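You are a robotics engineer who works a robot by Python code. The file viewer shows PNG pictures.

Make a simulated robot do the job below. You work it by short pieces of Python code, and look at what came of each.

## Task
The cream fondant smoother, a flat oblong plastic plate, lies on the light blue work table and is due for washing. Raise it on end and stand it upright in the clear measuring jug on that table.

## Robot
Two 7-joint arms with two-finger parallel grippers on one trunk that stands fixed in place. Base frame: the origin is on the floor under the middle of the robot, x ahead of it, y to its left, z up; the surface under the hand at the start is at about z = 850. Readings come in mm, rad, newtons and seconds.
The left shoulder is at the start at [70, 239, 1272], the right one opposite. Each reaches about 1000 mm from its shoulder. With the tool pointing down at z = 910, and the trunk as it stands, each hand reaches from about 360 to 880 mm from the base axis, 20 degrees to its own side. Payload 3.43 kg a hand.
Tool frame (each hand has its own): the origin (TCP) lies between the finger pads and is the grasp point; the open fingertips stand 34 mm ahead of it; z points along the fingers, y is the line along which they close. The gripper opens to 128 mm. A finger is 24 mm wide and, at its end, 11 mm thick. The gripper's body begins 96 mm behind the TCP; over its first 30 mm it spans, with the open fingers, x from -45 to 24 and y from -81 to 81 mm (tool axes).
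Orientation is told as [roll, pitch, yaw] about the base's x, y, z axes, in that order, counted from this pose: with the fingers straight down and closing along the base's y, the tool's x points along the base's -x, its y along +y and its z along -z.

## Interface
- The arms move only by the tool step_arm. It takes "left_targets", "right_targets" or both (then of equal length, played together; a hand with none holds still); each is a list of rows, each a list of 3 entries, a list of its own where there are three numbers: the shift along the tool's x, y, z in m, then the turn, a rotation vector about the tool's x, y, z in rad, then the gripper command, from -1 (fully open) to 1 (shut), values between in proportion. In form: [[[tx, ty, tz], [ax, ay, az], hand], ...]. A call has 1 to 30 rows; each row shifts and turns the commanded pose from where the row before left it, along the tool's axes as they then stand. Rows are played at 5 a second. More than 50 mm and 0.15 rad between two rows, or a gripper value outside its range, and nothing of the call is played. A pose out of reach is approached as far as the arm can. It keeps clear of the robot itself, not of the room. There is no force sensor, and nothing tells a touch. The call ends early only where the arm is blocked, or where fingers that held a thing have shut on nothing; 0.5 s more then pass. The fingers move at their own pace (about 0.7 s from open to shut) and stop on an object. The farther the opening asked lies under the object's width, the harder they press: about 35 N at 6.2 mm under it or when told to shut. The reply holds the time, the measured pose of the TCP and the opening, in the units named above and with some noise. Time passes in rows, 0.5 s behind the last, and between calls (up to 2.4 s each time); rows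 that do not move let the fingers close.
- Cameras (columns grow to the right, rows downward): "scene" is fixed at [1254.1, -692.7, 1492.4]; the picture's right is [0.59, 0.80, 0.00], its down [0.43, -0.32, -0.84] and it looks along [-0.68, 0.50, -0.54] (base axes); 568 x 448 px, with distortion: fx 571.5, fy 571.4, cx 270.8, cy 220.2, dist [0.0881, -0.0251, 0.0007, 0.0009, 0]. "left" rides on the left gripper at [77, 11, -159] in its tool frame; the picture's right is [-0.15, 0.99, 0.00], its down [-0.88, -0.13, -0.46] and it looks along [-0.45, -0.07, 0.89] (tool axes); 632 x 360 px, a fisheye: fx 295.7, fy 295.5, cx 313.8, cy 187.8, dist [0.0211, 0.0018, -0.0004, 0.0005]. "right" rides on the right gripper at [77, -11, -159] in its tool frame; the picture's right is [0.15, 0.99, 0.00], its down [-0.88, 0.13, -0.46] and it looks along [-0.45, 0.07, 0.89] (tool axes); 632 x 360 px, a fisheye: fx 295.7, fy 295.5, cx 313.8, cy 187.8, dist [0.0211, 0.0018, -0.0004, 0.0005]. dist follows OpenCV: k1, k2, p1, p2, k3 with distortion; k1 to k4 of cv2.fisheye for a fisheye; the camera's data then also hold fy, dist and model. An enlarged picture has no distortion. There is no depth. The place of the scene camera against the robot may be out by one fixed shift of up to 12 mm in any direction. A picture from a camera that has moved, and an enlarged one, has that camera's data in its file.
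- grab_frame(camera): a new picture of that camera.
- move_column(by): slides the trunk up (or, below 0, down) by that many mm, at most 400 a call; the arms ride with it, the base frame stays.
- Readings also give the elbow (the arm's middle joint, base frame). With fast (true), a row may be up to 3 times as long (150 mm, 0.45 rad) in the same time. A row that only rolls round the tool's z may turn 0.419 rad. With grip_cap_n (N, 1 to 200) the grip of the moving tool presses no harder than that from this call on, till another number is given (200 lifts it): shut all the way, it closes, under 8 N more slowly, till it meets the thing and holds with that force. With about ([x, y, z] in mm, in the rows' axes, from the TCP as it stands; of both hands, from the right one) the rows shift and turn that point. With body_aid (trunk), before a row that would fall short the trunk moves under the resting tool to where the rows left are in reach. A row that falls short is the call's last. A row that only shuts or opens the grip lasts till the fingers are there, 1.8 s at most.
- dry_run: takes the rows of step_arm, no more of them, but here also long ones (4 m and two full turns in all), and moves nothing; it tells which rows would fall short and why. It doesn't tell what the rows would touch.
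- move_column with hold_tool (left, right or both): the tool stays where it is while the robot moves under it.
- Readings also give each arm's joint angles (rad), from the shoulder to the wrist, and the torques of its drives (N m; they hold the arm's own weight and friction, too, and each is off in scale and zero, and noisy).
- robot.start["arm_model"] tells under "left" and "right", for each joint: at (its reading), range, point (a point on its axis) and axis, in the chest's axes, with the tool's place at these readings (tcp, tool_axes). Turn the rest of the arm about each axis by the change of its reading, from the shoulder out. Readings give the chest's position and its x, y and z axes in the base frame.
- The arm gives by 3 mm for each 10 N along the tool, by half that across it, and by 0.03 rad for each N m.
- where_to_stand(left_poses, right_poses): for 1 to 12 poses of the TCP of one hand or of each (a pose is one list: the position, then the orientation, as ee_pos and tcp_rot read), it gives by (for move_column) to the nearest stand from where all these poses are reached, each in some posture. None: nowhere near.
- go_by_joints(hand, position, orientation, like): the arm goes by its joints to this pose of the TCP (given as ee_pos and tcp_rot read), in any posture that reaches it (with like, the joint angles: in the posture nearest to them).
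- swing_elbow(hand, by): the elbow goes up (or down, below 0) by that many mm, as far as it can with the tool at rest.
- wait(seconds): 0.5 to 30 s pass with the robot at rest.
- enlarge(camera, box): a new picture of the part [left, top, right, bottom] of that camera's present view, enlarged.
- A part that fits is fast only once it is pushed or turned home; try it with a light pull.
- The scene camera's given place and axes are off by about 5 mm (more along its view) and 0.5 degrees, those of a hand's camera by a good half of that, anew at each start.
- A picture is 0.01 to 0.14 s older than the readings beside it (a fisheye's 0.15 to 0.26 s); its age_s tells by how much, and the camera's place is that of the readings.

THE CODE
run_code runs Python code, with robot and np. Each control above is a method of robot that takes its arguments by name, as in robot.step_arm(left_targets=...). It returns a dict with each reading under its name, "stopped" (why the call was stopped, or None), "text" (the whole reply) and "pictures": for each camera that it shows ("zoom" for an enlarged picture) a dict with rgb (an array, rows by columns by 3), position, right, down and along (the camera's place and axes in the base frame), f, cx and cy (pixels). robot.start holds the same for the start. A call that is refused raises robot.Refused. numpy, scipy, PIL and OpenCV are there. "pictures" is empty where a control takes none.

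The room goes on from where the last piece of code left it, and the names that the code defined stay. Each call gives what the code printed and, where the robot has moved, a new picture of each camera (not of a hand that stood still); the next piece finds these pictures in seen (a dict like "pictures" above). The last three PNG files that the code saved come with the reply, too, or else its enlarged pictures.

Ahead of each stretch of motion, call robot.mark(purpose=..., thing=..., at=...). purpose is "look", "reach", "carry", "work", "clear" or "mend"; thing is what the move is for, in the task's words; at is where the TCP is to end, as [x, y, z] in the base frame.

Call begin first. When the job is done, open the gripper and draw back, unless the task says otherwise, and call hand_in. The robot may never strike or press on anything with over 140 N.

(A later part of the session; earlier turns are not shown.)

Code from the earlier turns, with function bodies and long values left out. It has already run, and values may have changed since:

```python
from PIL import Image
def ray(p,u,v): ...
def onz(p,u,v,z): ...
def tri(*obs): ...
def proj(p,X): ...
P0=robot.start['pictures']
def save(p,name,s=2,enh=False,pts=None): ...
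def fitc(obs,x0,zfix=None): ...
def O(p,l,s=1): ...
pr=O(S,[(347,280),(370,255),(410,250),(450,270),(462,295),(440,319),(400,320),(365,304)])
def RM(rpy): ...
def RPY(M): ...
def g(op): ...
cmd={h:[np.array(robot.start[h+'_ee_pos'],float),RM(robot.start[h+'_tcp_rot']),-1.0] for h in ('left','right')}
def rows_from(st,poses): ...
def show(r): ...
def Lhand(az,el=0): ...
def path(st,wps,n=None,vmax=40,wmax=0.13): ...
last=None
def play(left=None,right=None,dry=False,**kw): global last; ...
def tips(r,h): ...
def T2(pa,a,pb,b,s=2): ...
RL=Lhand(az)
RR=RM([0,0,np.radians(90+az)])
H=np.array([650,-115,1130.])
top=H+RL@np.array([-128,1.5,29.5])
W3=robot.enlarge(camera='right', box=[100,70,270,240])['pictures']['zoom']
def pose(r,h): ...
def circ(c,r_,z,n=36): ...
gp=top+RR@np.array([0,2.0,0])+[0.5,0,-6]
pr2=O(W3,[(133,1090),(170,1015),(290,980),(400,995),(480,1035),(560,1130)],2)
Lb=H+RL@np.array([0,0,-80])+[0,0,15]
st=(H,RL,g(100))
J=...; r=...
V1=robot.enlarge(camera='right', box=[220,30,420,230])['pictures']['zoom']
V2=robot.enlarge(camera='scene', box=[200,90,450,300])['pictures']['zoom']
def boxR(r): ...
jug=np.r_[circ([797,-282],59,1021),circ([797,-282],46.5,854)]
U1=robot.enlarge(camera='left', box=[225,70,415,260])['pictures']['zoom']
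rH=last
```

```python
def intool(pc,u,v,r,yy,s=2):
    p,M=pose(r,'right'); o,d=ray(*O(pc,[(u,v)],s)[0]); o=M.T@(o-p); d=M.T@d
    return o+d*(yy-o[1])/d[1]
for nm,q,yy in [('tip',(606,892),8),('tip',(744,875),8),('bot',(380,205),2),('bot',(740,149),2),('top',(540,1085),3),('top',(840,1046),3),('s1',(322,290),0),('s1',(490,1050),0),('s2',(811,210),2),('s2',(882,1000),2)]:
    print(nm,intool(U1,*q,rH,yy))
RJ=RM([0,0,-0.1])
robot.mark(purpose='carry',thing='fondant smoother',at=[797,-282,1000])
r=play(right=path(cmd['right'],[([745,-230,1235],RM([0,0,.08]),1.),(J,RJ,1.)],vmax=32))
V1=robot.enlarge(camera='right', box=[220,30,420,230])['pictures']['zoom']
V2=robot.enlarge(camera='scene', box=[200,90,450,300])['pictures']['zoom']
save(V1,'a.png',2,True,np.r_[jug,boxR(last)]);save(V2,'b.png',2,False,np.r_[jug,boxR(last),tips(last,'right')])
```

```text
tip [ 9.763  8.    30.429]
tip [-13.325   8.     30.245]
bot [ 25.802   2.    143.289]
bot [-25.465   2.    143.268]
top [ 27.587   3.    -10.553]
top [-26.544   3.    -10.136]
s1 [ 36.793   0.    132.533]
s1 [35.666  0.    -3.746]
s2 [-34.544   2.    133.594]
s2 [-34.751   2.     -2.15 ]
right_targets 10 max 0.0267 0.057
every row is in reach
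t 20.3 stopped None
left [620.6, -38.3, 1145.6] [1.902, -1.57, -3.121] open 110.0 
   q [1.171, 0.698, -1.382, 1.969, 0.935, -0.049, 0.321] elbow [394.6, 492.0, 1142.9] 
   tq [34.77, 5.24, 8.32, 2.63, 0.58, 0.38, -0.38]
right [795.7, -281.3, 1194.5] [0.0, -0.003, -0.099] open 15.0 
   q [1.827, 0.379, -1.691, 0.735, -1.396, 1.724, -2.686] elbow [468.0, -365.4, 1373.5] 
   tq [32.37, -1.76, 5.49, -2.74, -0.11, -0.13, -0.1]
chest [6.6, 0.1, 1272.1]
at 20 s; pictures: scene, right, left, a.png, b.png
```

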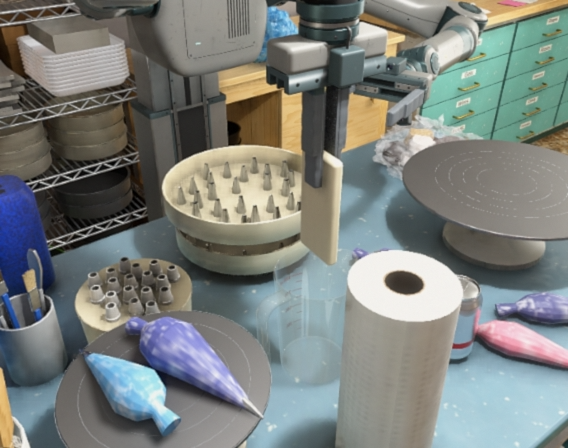

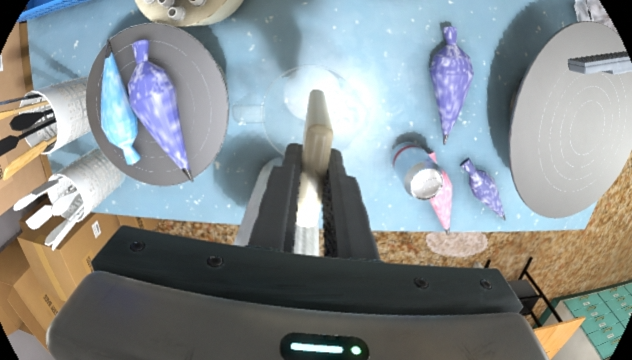

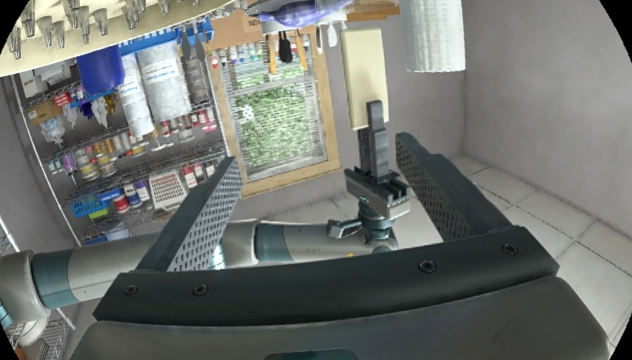

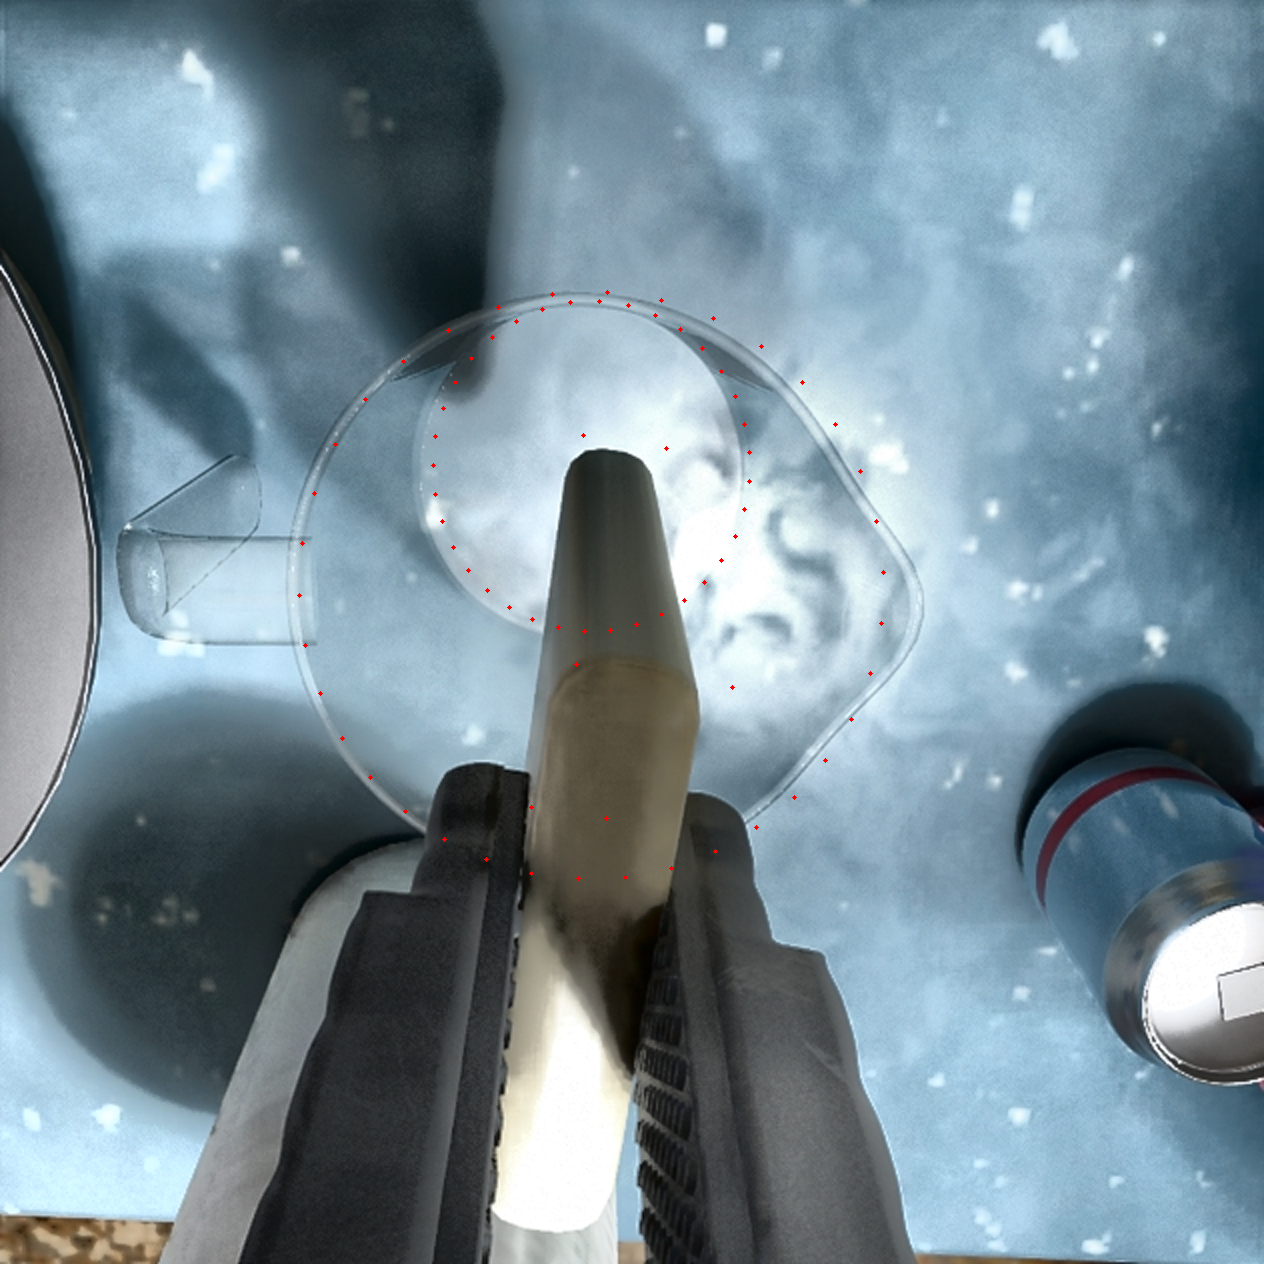

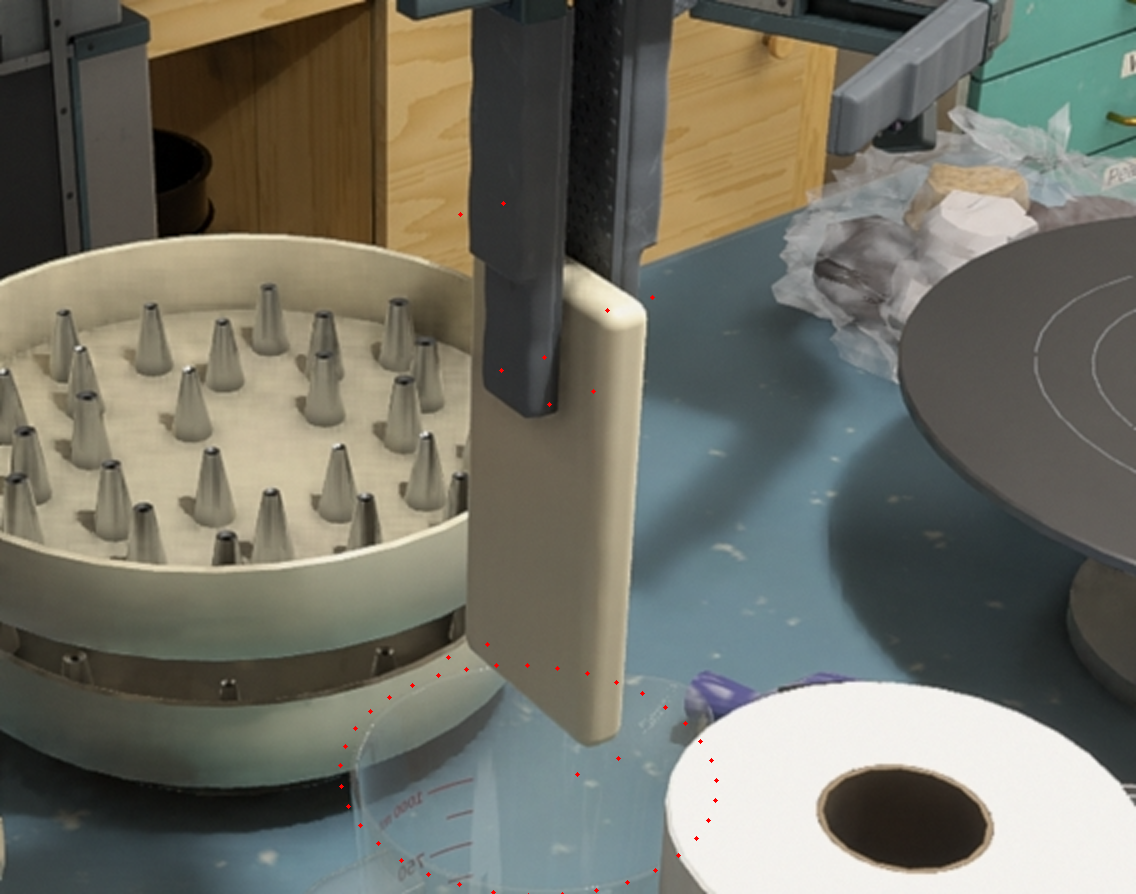

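```python
robot.mark(purpose='carry',thing='fondant smoother',at=[798,-281,1000])
r=play(right=path(cmd['right'],[([798,-281,1005],RJ,1.)],vmax=24))
V3=robot.enlarge(camera='scene', box=[268,320,363,395])['pictures']['zoom']
V4=robot.enlarge(camera='right', box=[220,30,420,230])['pictures']['zoom']
save(V3,'a.png',2,True,np.r_[jug,boxR(last)]);save(V4,'b.png',2,True,np.r_[jug,boxR(last)])
```

```text
right_targets 11 max 0.0208 0.0
every row is in reach
t 22.9 stopped None
left [619.8, -38.4, 1147.0] [1.72, -1.57, -2.938] open 110.0 
   q [1.173, 0.698, -1.382, 1.969, 0.935, -0.051, 0.323] elbow [394.6, 492.0, 1142.9] 
   tq [34.43, 4.46, 8.74, 2.05, 0.61, 0.27, -0.47]
right [796.2, -281.2, 1005.5] [0.0, -0.003, -0.099] open 15.0 
   q [1.599, 0.436, -1.745, 0.876, -1.45, 1.456, -2.611] elbow [474.6, -389.0, 1279.8] 
   tq [32.27, -0.75, 6.43, -2.54, -0.05, -0.14, -0.13]
chest [6.5, -0.1, 1271.6]
at 23 s; pictures: scene, right, left, a.png, b.png
```

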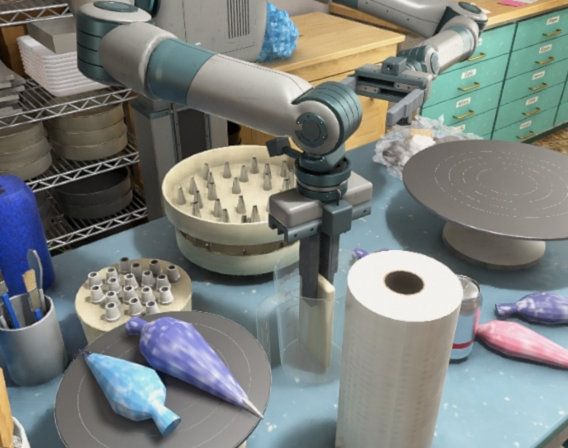

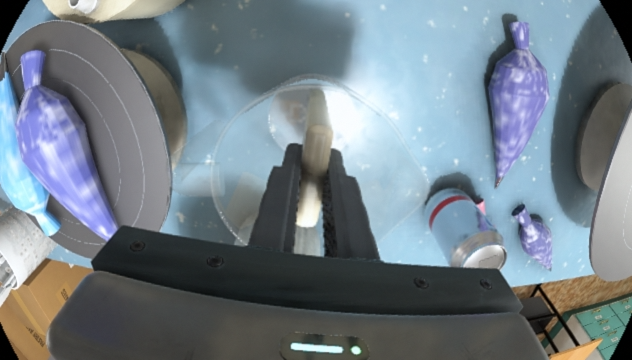

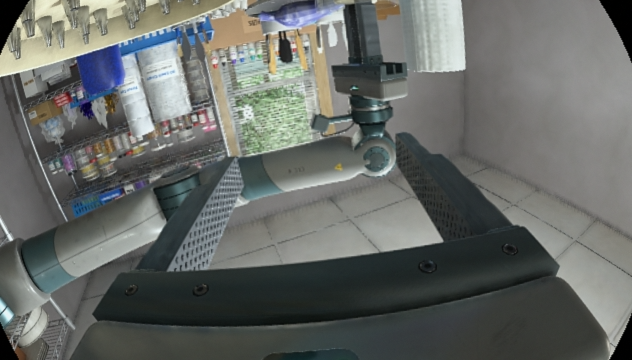

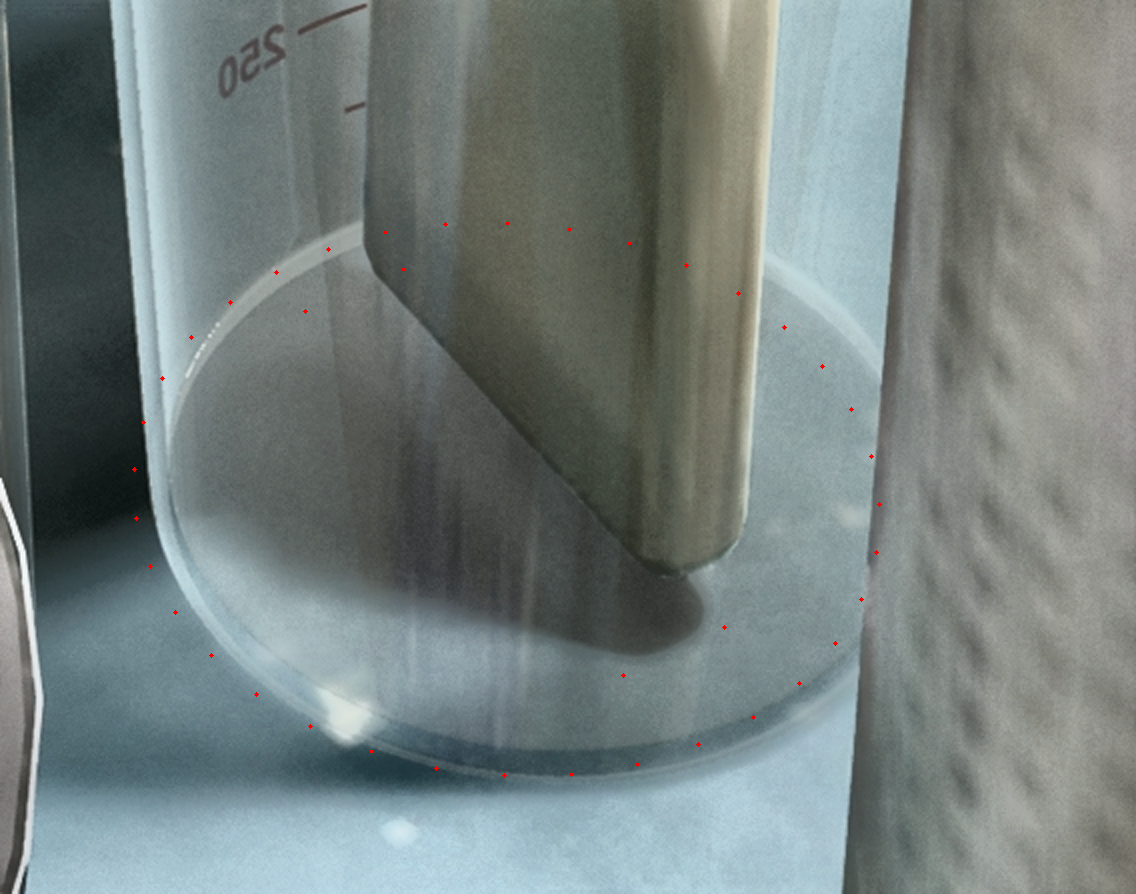

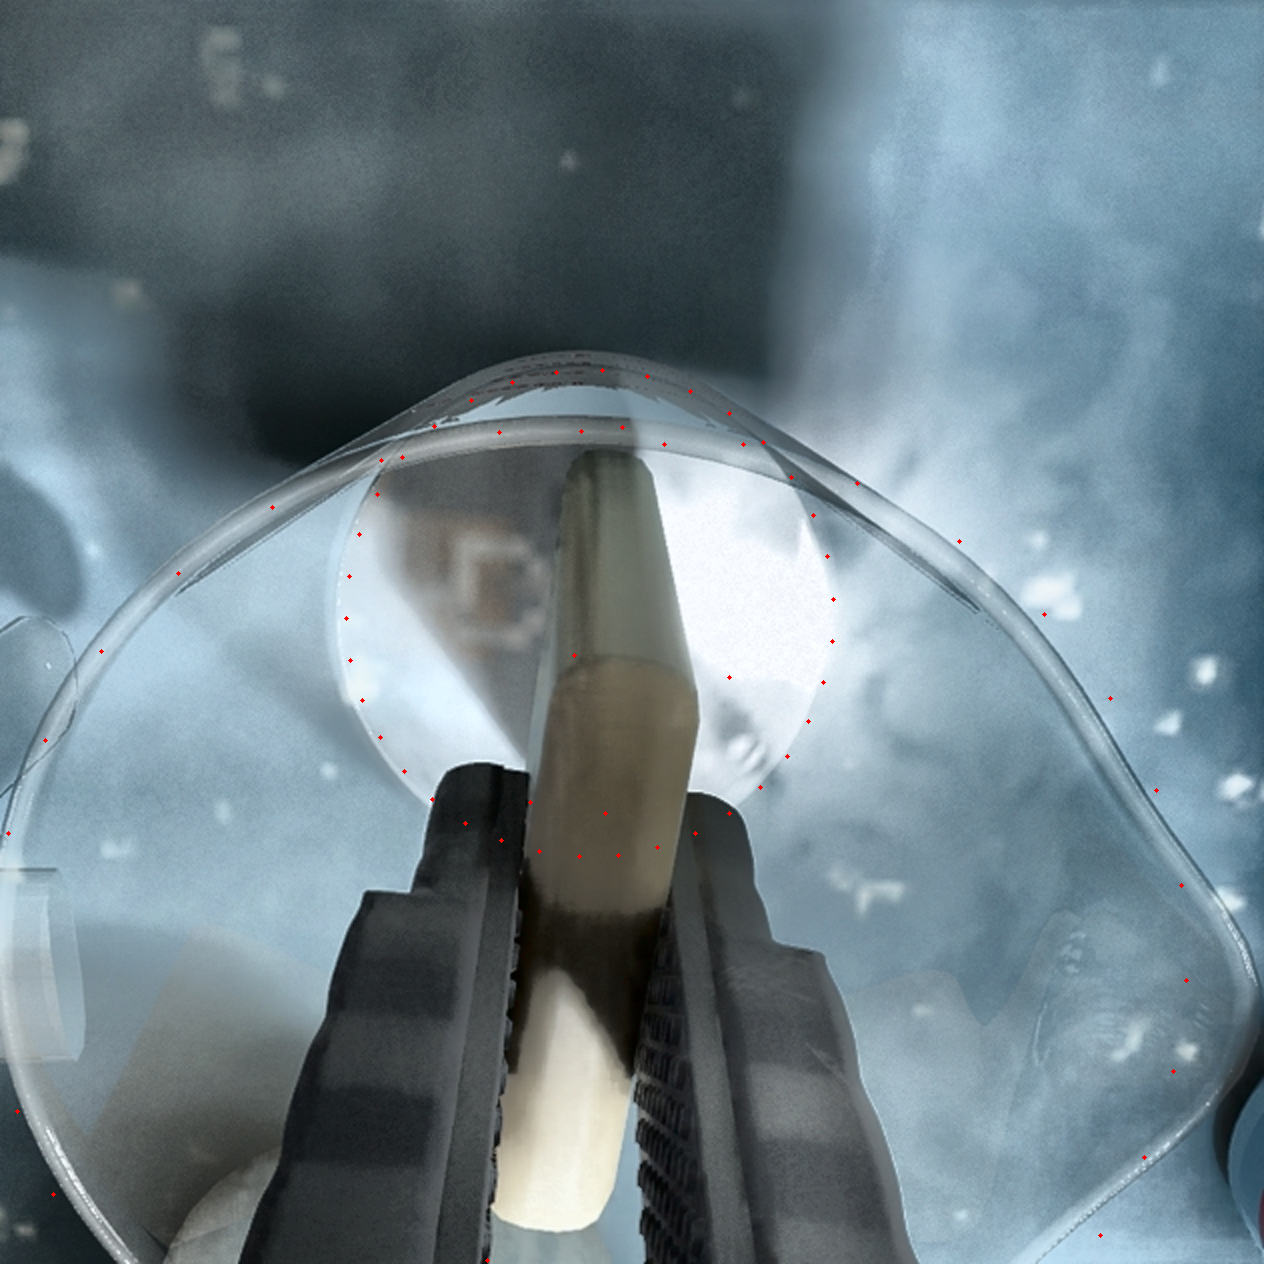

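```python
r=play(right=[([798,-281,1002],RJ,1.),([798,-281,1000],RJ,1.),([798,-281,998.5],RJ,1.)])
V5=robot.enlarge(camera='scene', box=[268,320,363,395])['pictures']['zoom']
save(V5,'a.png',2,True)
```

```text
right_targets 3 max 0.003 0.0
every row is in reach
t 24.0 stopped None
left [619.9, -38.3, 1147.0] [1.807, -1.569, -3.026] open 110.0 
   q [1.173, 0.698, -1.382, 1.969, 0.935, -0.049, 0.323] elbow [394.6, 492.0, 1142.9] 
   tq [33.89, 4.54, 9.21, 1.85, 0.59, 0.27, -0.48]
right [797.8, -280.7, 998.3] [0.0, -0.003, -0.099] open 15.0 
   q [1.59, 0.431, -1.745, 0.866, -1.452, 1.447, -2.616] elbow [475.1, -389.4, 1273.7] 
   tq [33.15, -0.58, 6.46, -3.17, 0.01, -0.04, -0.08]
chest [6.6, -0.0, 1271.6]
at 24 s; pictures: scene, right, left, a.png
```

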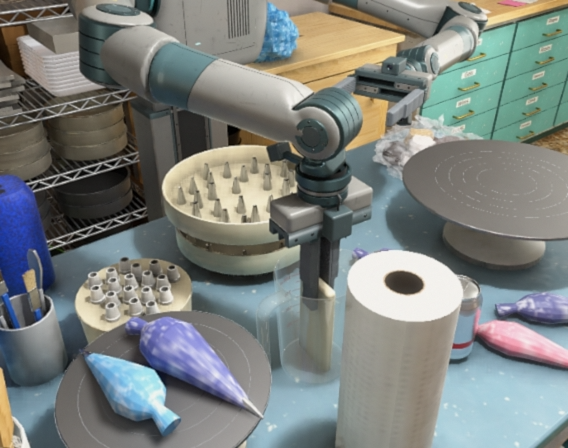

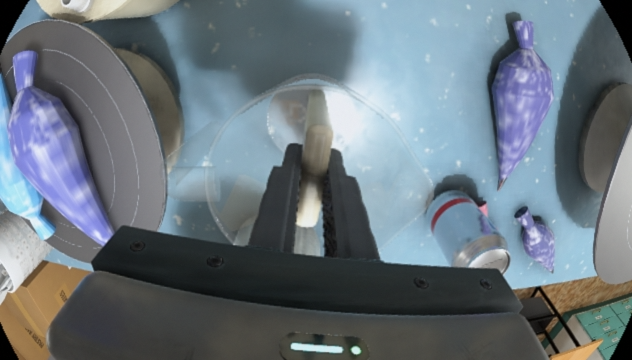

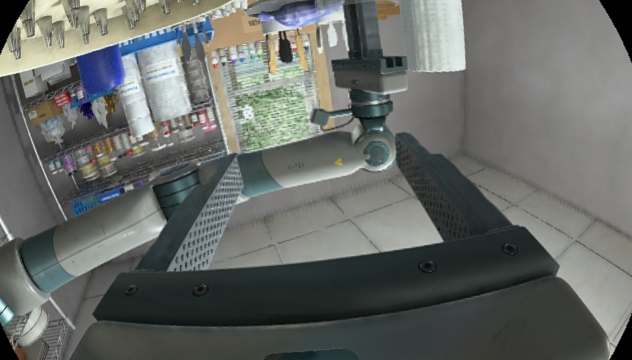

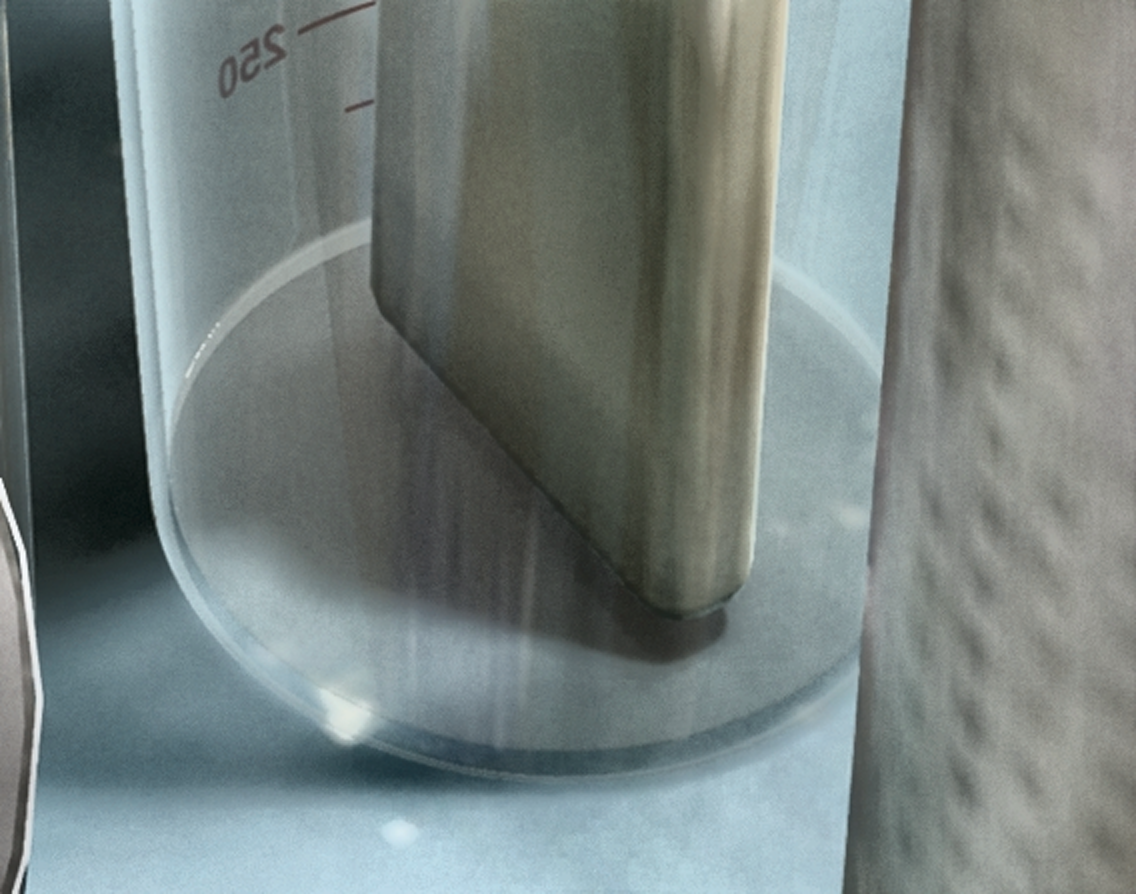

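```python
robot.mark(purpose='carry',thing='fondant smoother',at=[798,-281,994])
r=play(right=[([798,-281,996],RJ,1.),([798,-281,994],RJ,1.)])
V6=robot.enlarge(camera='scene', box=[268,320,363,395])['pictures']['zoom']
save(V6,'a.png',2,True)
```

```text
right_targets 2 max 0.0025 0.0
every row is in reach
t 24.6 stopped None
left [619.3, -38.1, 1147.2] [1.982, -1.567, 3.081] open 110.0 
   q [1.173, 0.698, -1.382, 1.969, 0.935, -0.049, 0.323] elbow [394.6, 492.0, 1142.9] 
   tq [34.63, 4.24, 9.02, 2.09, 0.56, 0.34, -0.51]
right [798.5, -281.6, 998.4] [-0.002, -0.003, -0.099] open 15.0 
   q [1.587, 0.429, -1.745, 0.862, -1.454, 1.447, -2.618] elbow [474.0, -387.9, 1273.5] 
   tq [27.53, -1.63, 4.9, -1.68, 0.23, 0.0, -0.07]
chest [5.9, 0.2, 1271.7]
at 25 s; pictures: scene, left, a.png
```

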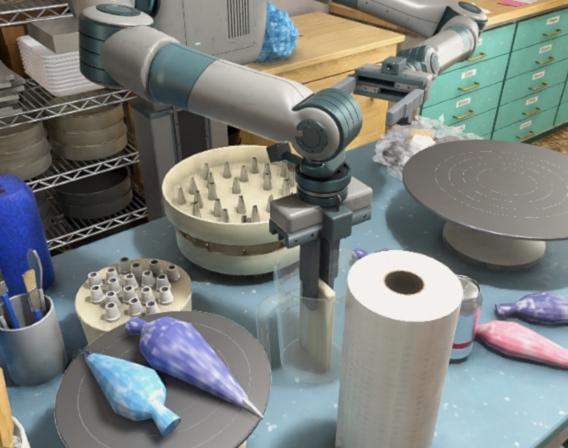

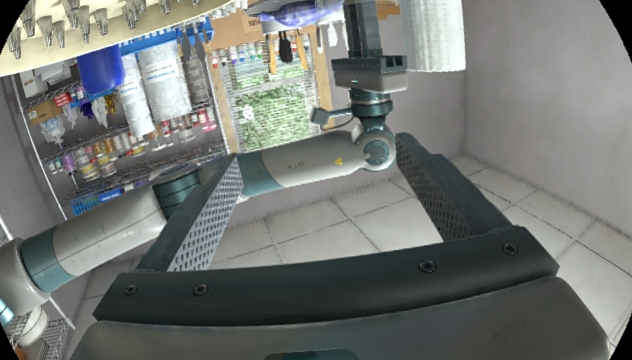

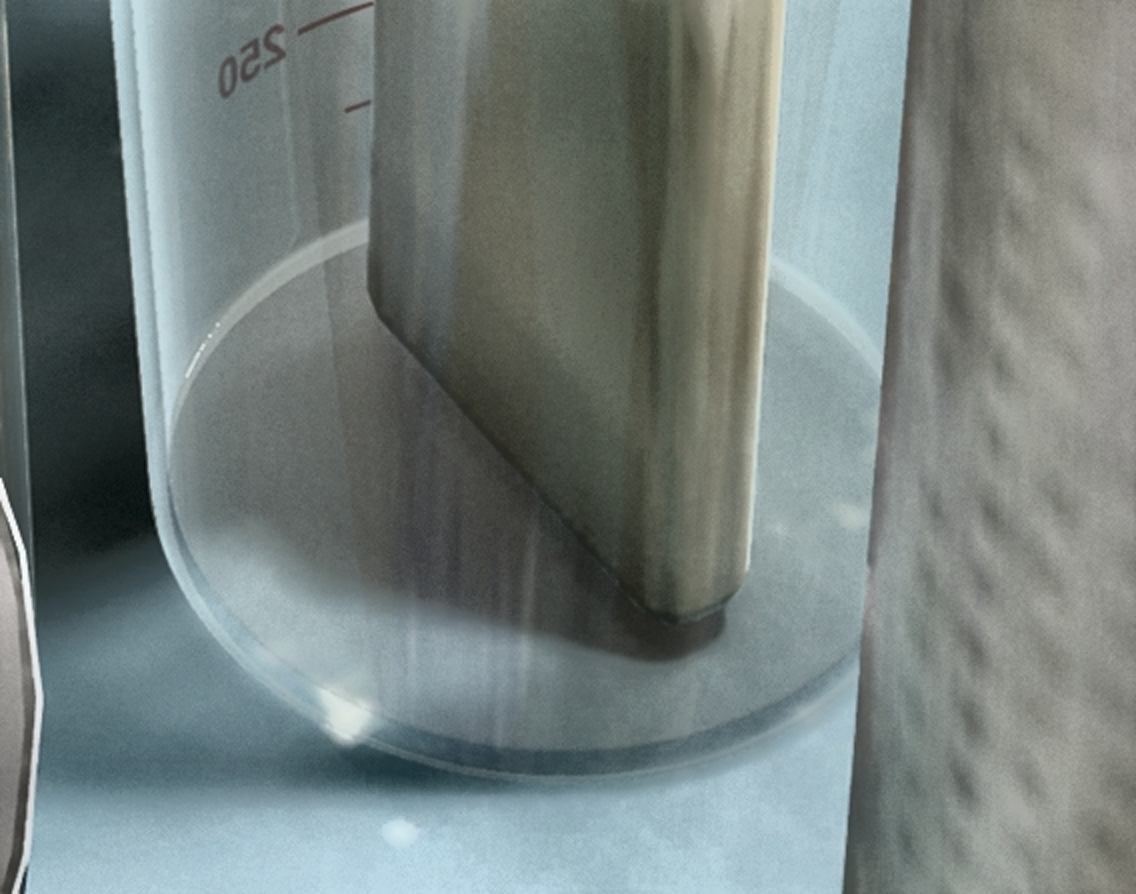

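```python
pr_=[798,-281,997.5]
robot.mark(purpose='clear',thing='fondant smoother',at=[740,-290,1150])
r=play(right=[(pr_,RJ,1.),(pr_,RJ,g(13)),(pr_,RJ,g(19)),(pr_,RJ,g(28)),(pr_,RJ,g(40))])
V7=robot.enlarge(camera='scene', box=[230,235,400,400])['pictures']['zoom']
V8=robot.enlarge(camera='right', box=[190,40,440,270])['pictures']['zoom']
```

```text
right_targets 5 max 0.0035 0.0
every row is in reach
t 26.3 stopped None
left [619.7, -38.4, 1147.0] [1.733, -1.569, -2.953] open 110.0 
   q [1.173, 0.698, -1.382, 1.969, 0.935, -0.049, 0.323] elbow [394.6, 492.0, 1142.9] 
   tq [33.92, 4.58, 8.91, 2.49, 0.58, 0.29, -0.42]
right [798.3, -281.6, 998.4] [0.007, -0.002, -0.1] open 40.1 
   q [1.587, 0.433, -1.742, 0.866, -1.45, 1.447, -2.62] elbow [470.9, -389.8, 1271.5] 
   tq [32.57, -0.87, 5.89, -2.11, -0.08, -0.1, -0.06]
chest [6.4, -0.1, 1271.6]
at 26 s; pictures: scene, right, left, 081_zoom.png, 082_zoom.png
```

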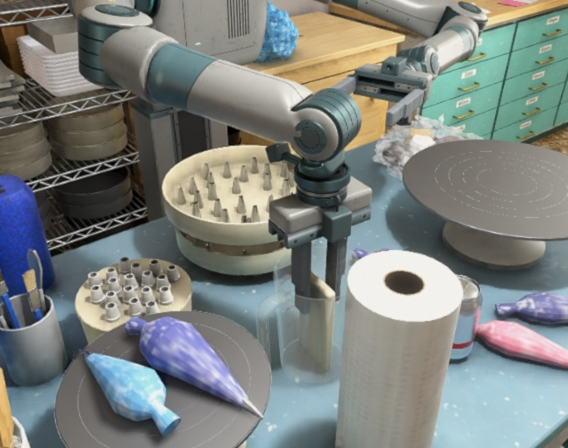

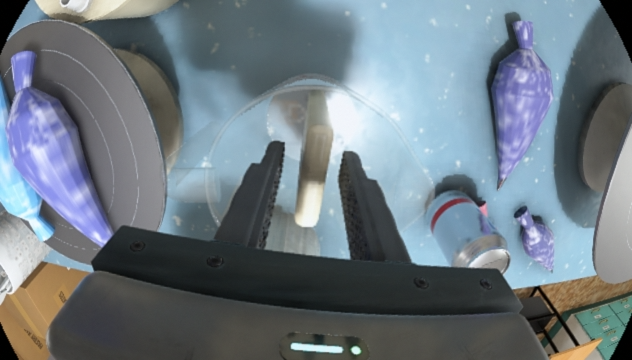

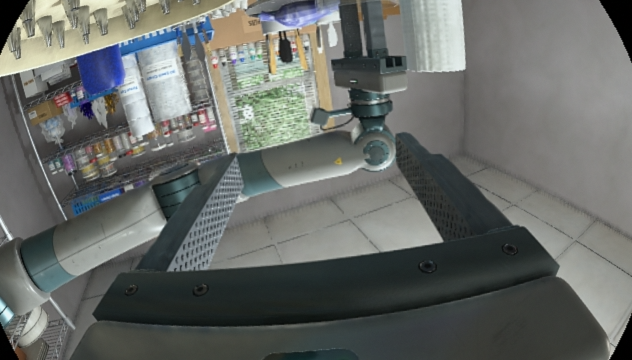

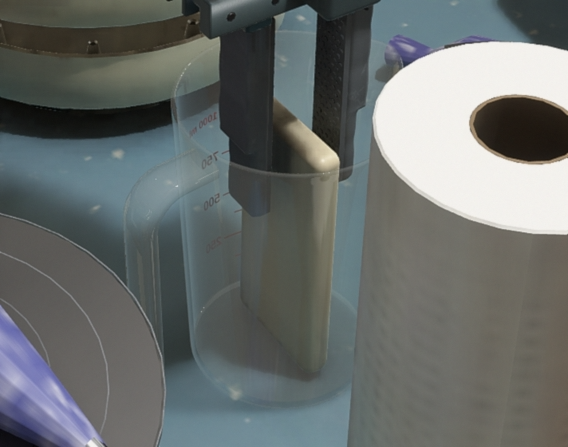

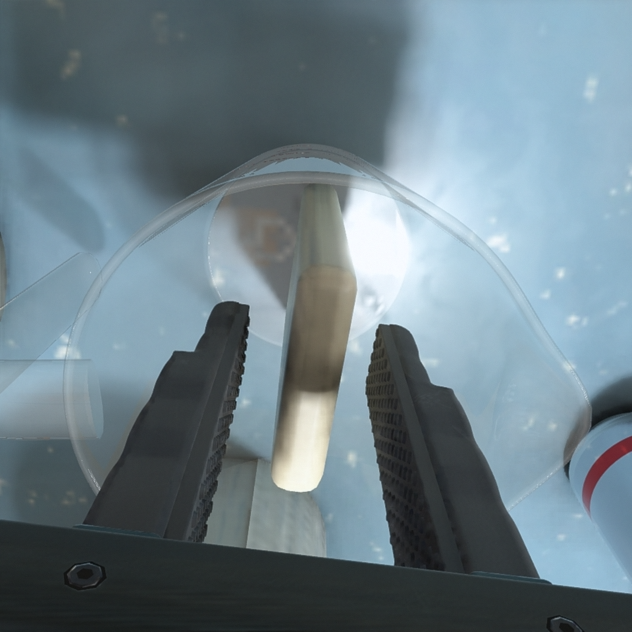

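```python
robot.mark(purpose='clear',thing='fondant smoother',at=[745,-288,1170])
r=play(right=path(cmd['right'],[([798,-281,1095],RJ,g(40)),([745,-288,1170],RJ,-1.)],vmax=26))
F1=robot.enlarge(camera='scene', box=[230,235,400,400])['pictures']['zoom']
F=robot.grab_frame(camera='scene')['pictures']['scene']
Image.fromarray(np.hstack([P0['scene']['rgb'],F['rgb']])).save('a.png'); save(F1,'b.png',1)
```

```text
right_targets 11 max 0.0231 0.0
every row is in reach
t 29.2 stopped None
left [619.8, -38.5, 1147.0] [1.613, -1.568, -2.83] open 110.0 
   q [1.175, 0.696, -1.384, 1.967, 0.935, -0.049, 0.323] elbow [394.6, 492.0, 1142.9] 
   tq [33.27, 4.15, 8.97, 2.58, 0.58, 0.22, -0.55]
right [743.7, -288.8, 1171.7] [0.005, 0.001, -0.101] open 128.1 
   q [1.841, 0.56, -1.712, 1.126, -1.365, 1.667, -2.484] elbow [435.9, -439.5, 1370.5] 
   tq [29.2, -3.67, 7.58, -3.02, 0.14, 0.04, -0.11]
chest [7.1, -0.4, 1272.6]
at 29 s; pictures: scene, right, left, a.png, b.png
```

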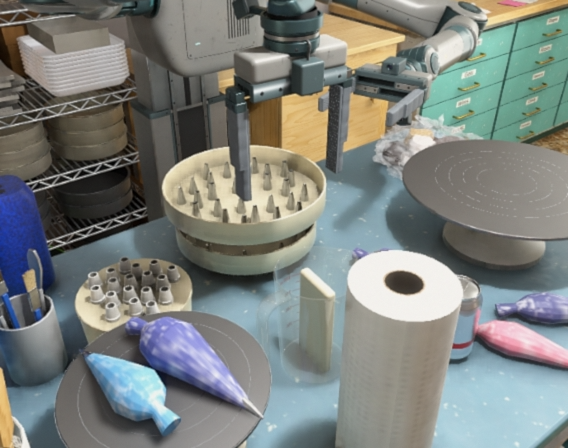

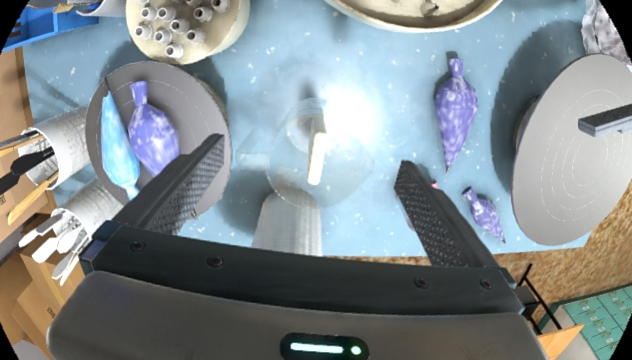

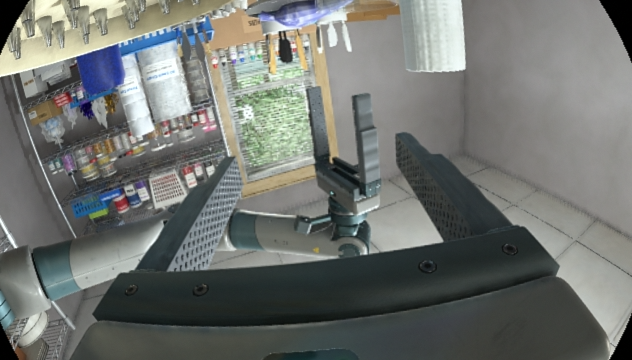

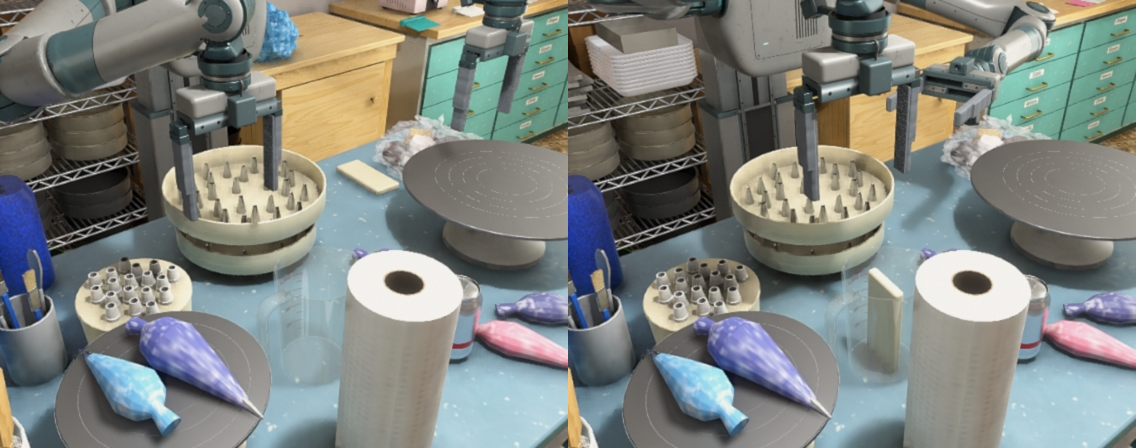

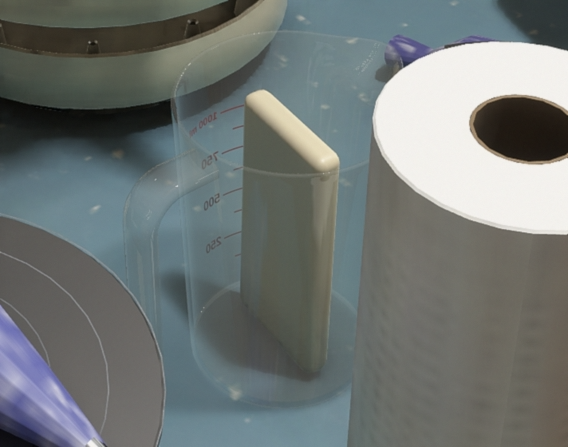

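Request:
hand_in()

```text
Handed in.
```

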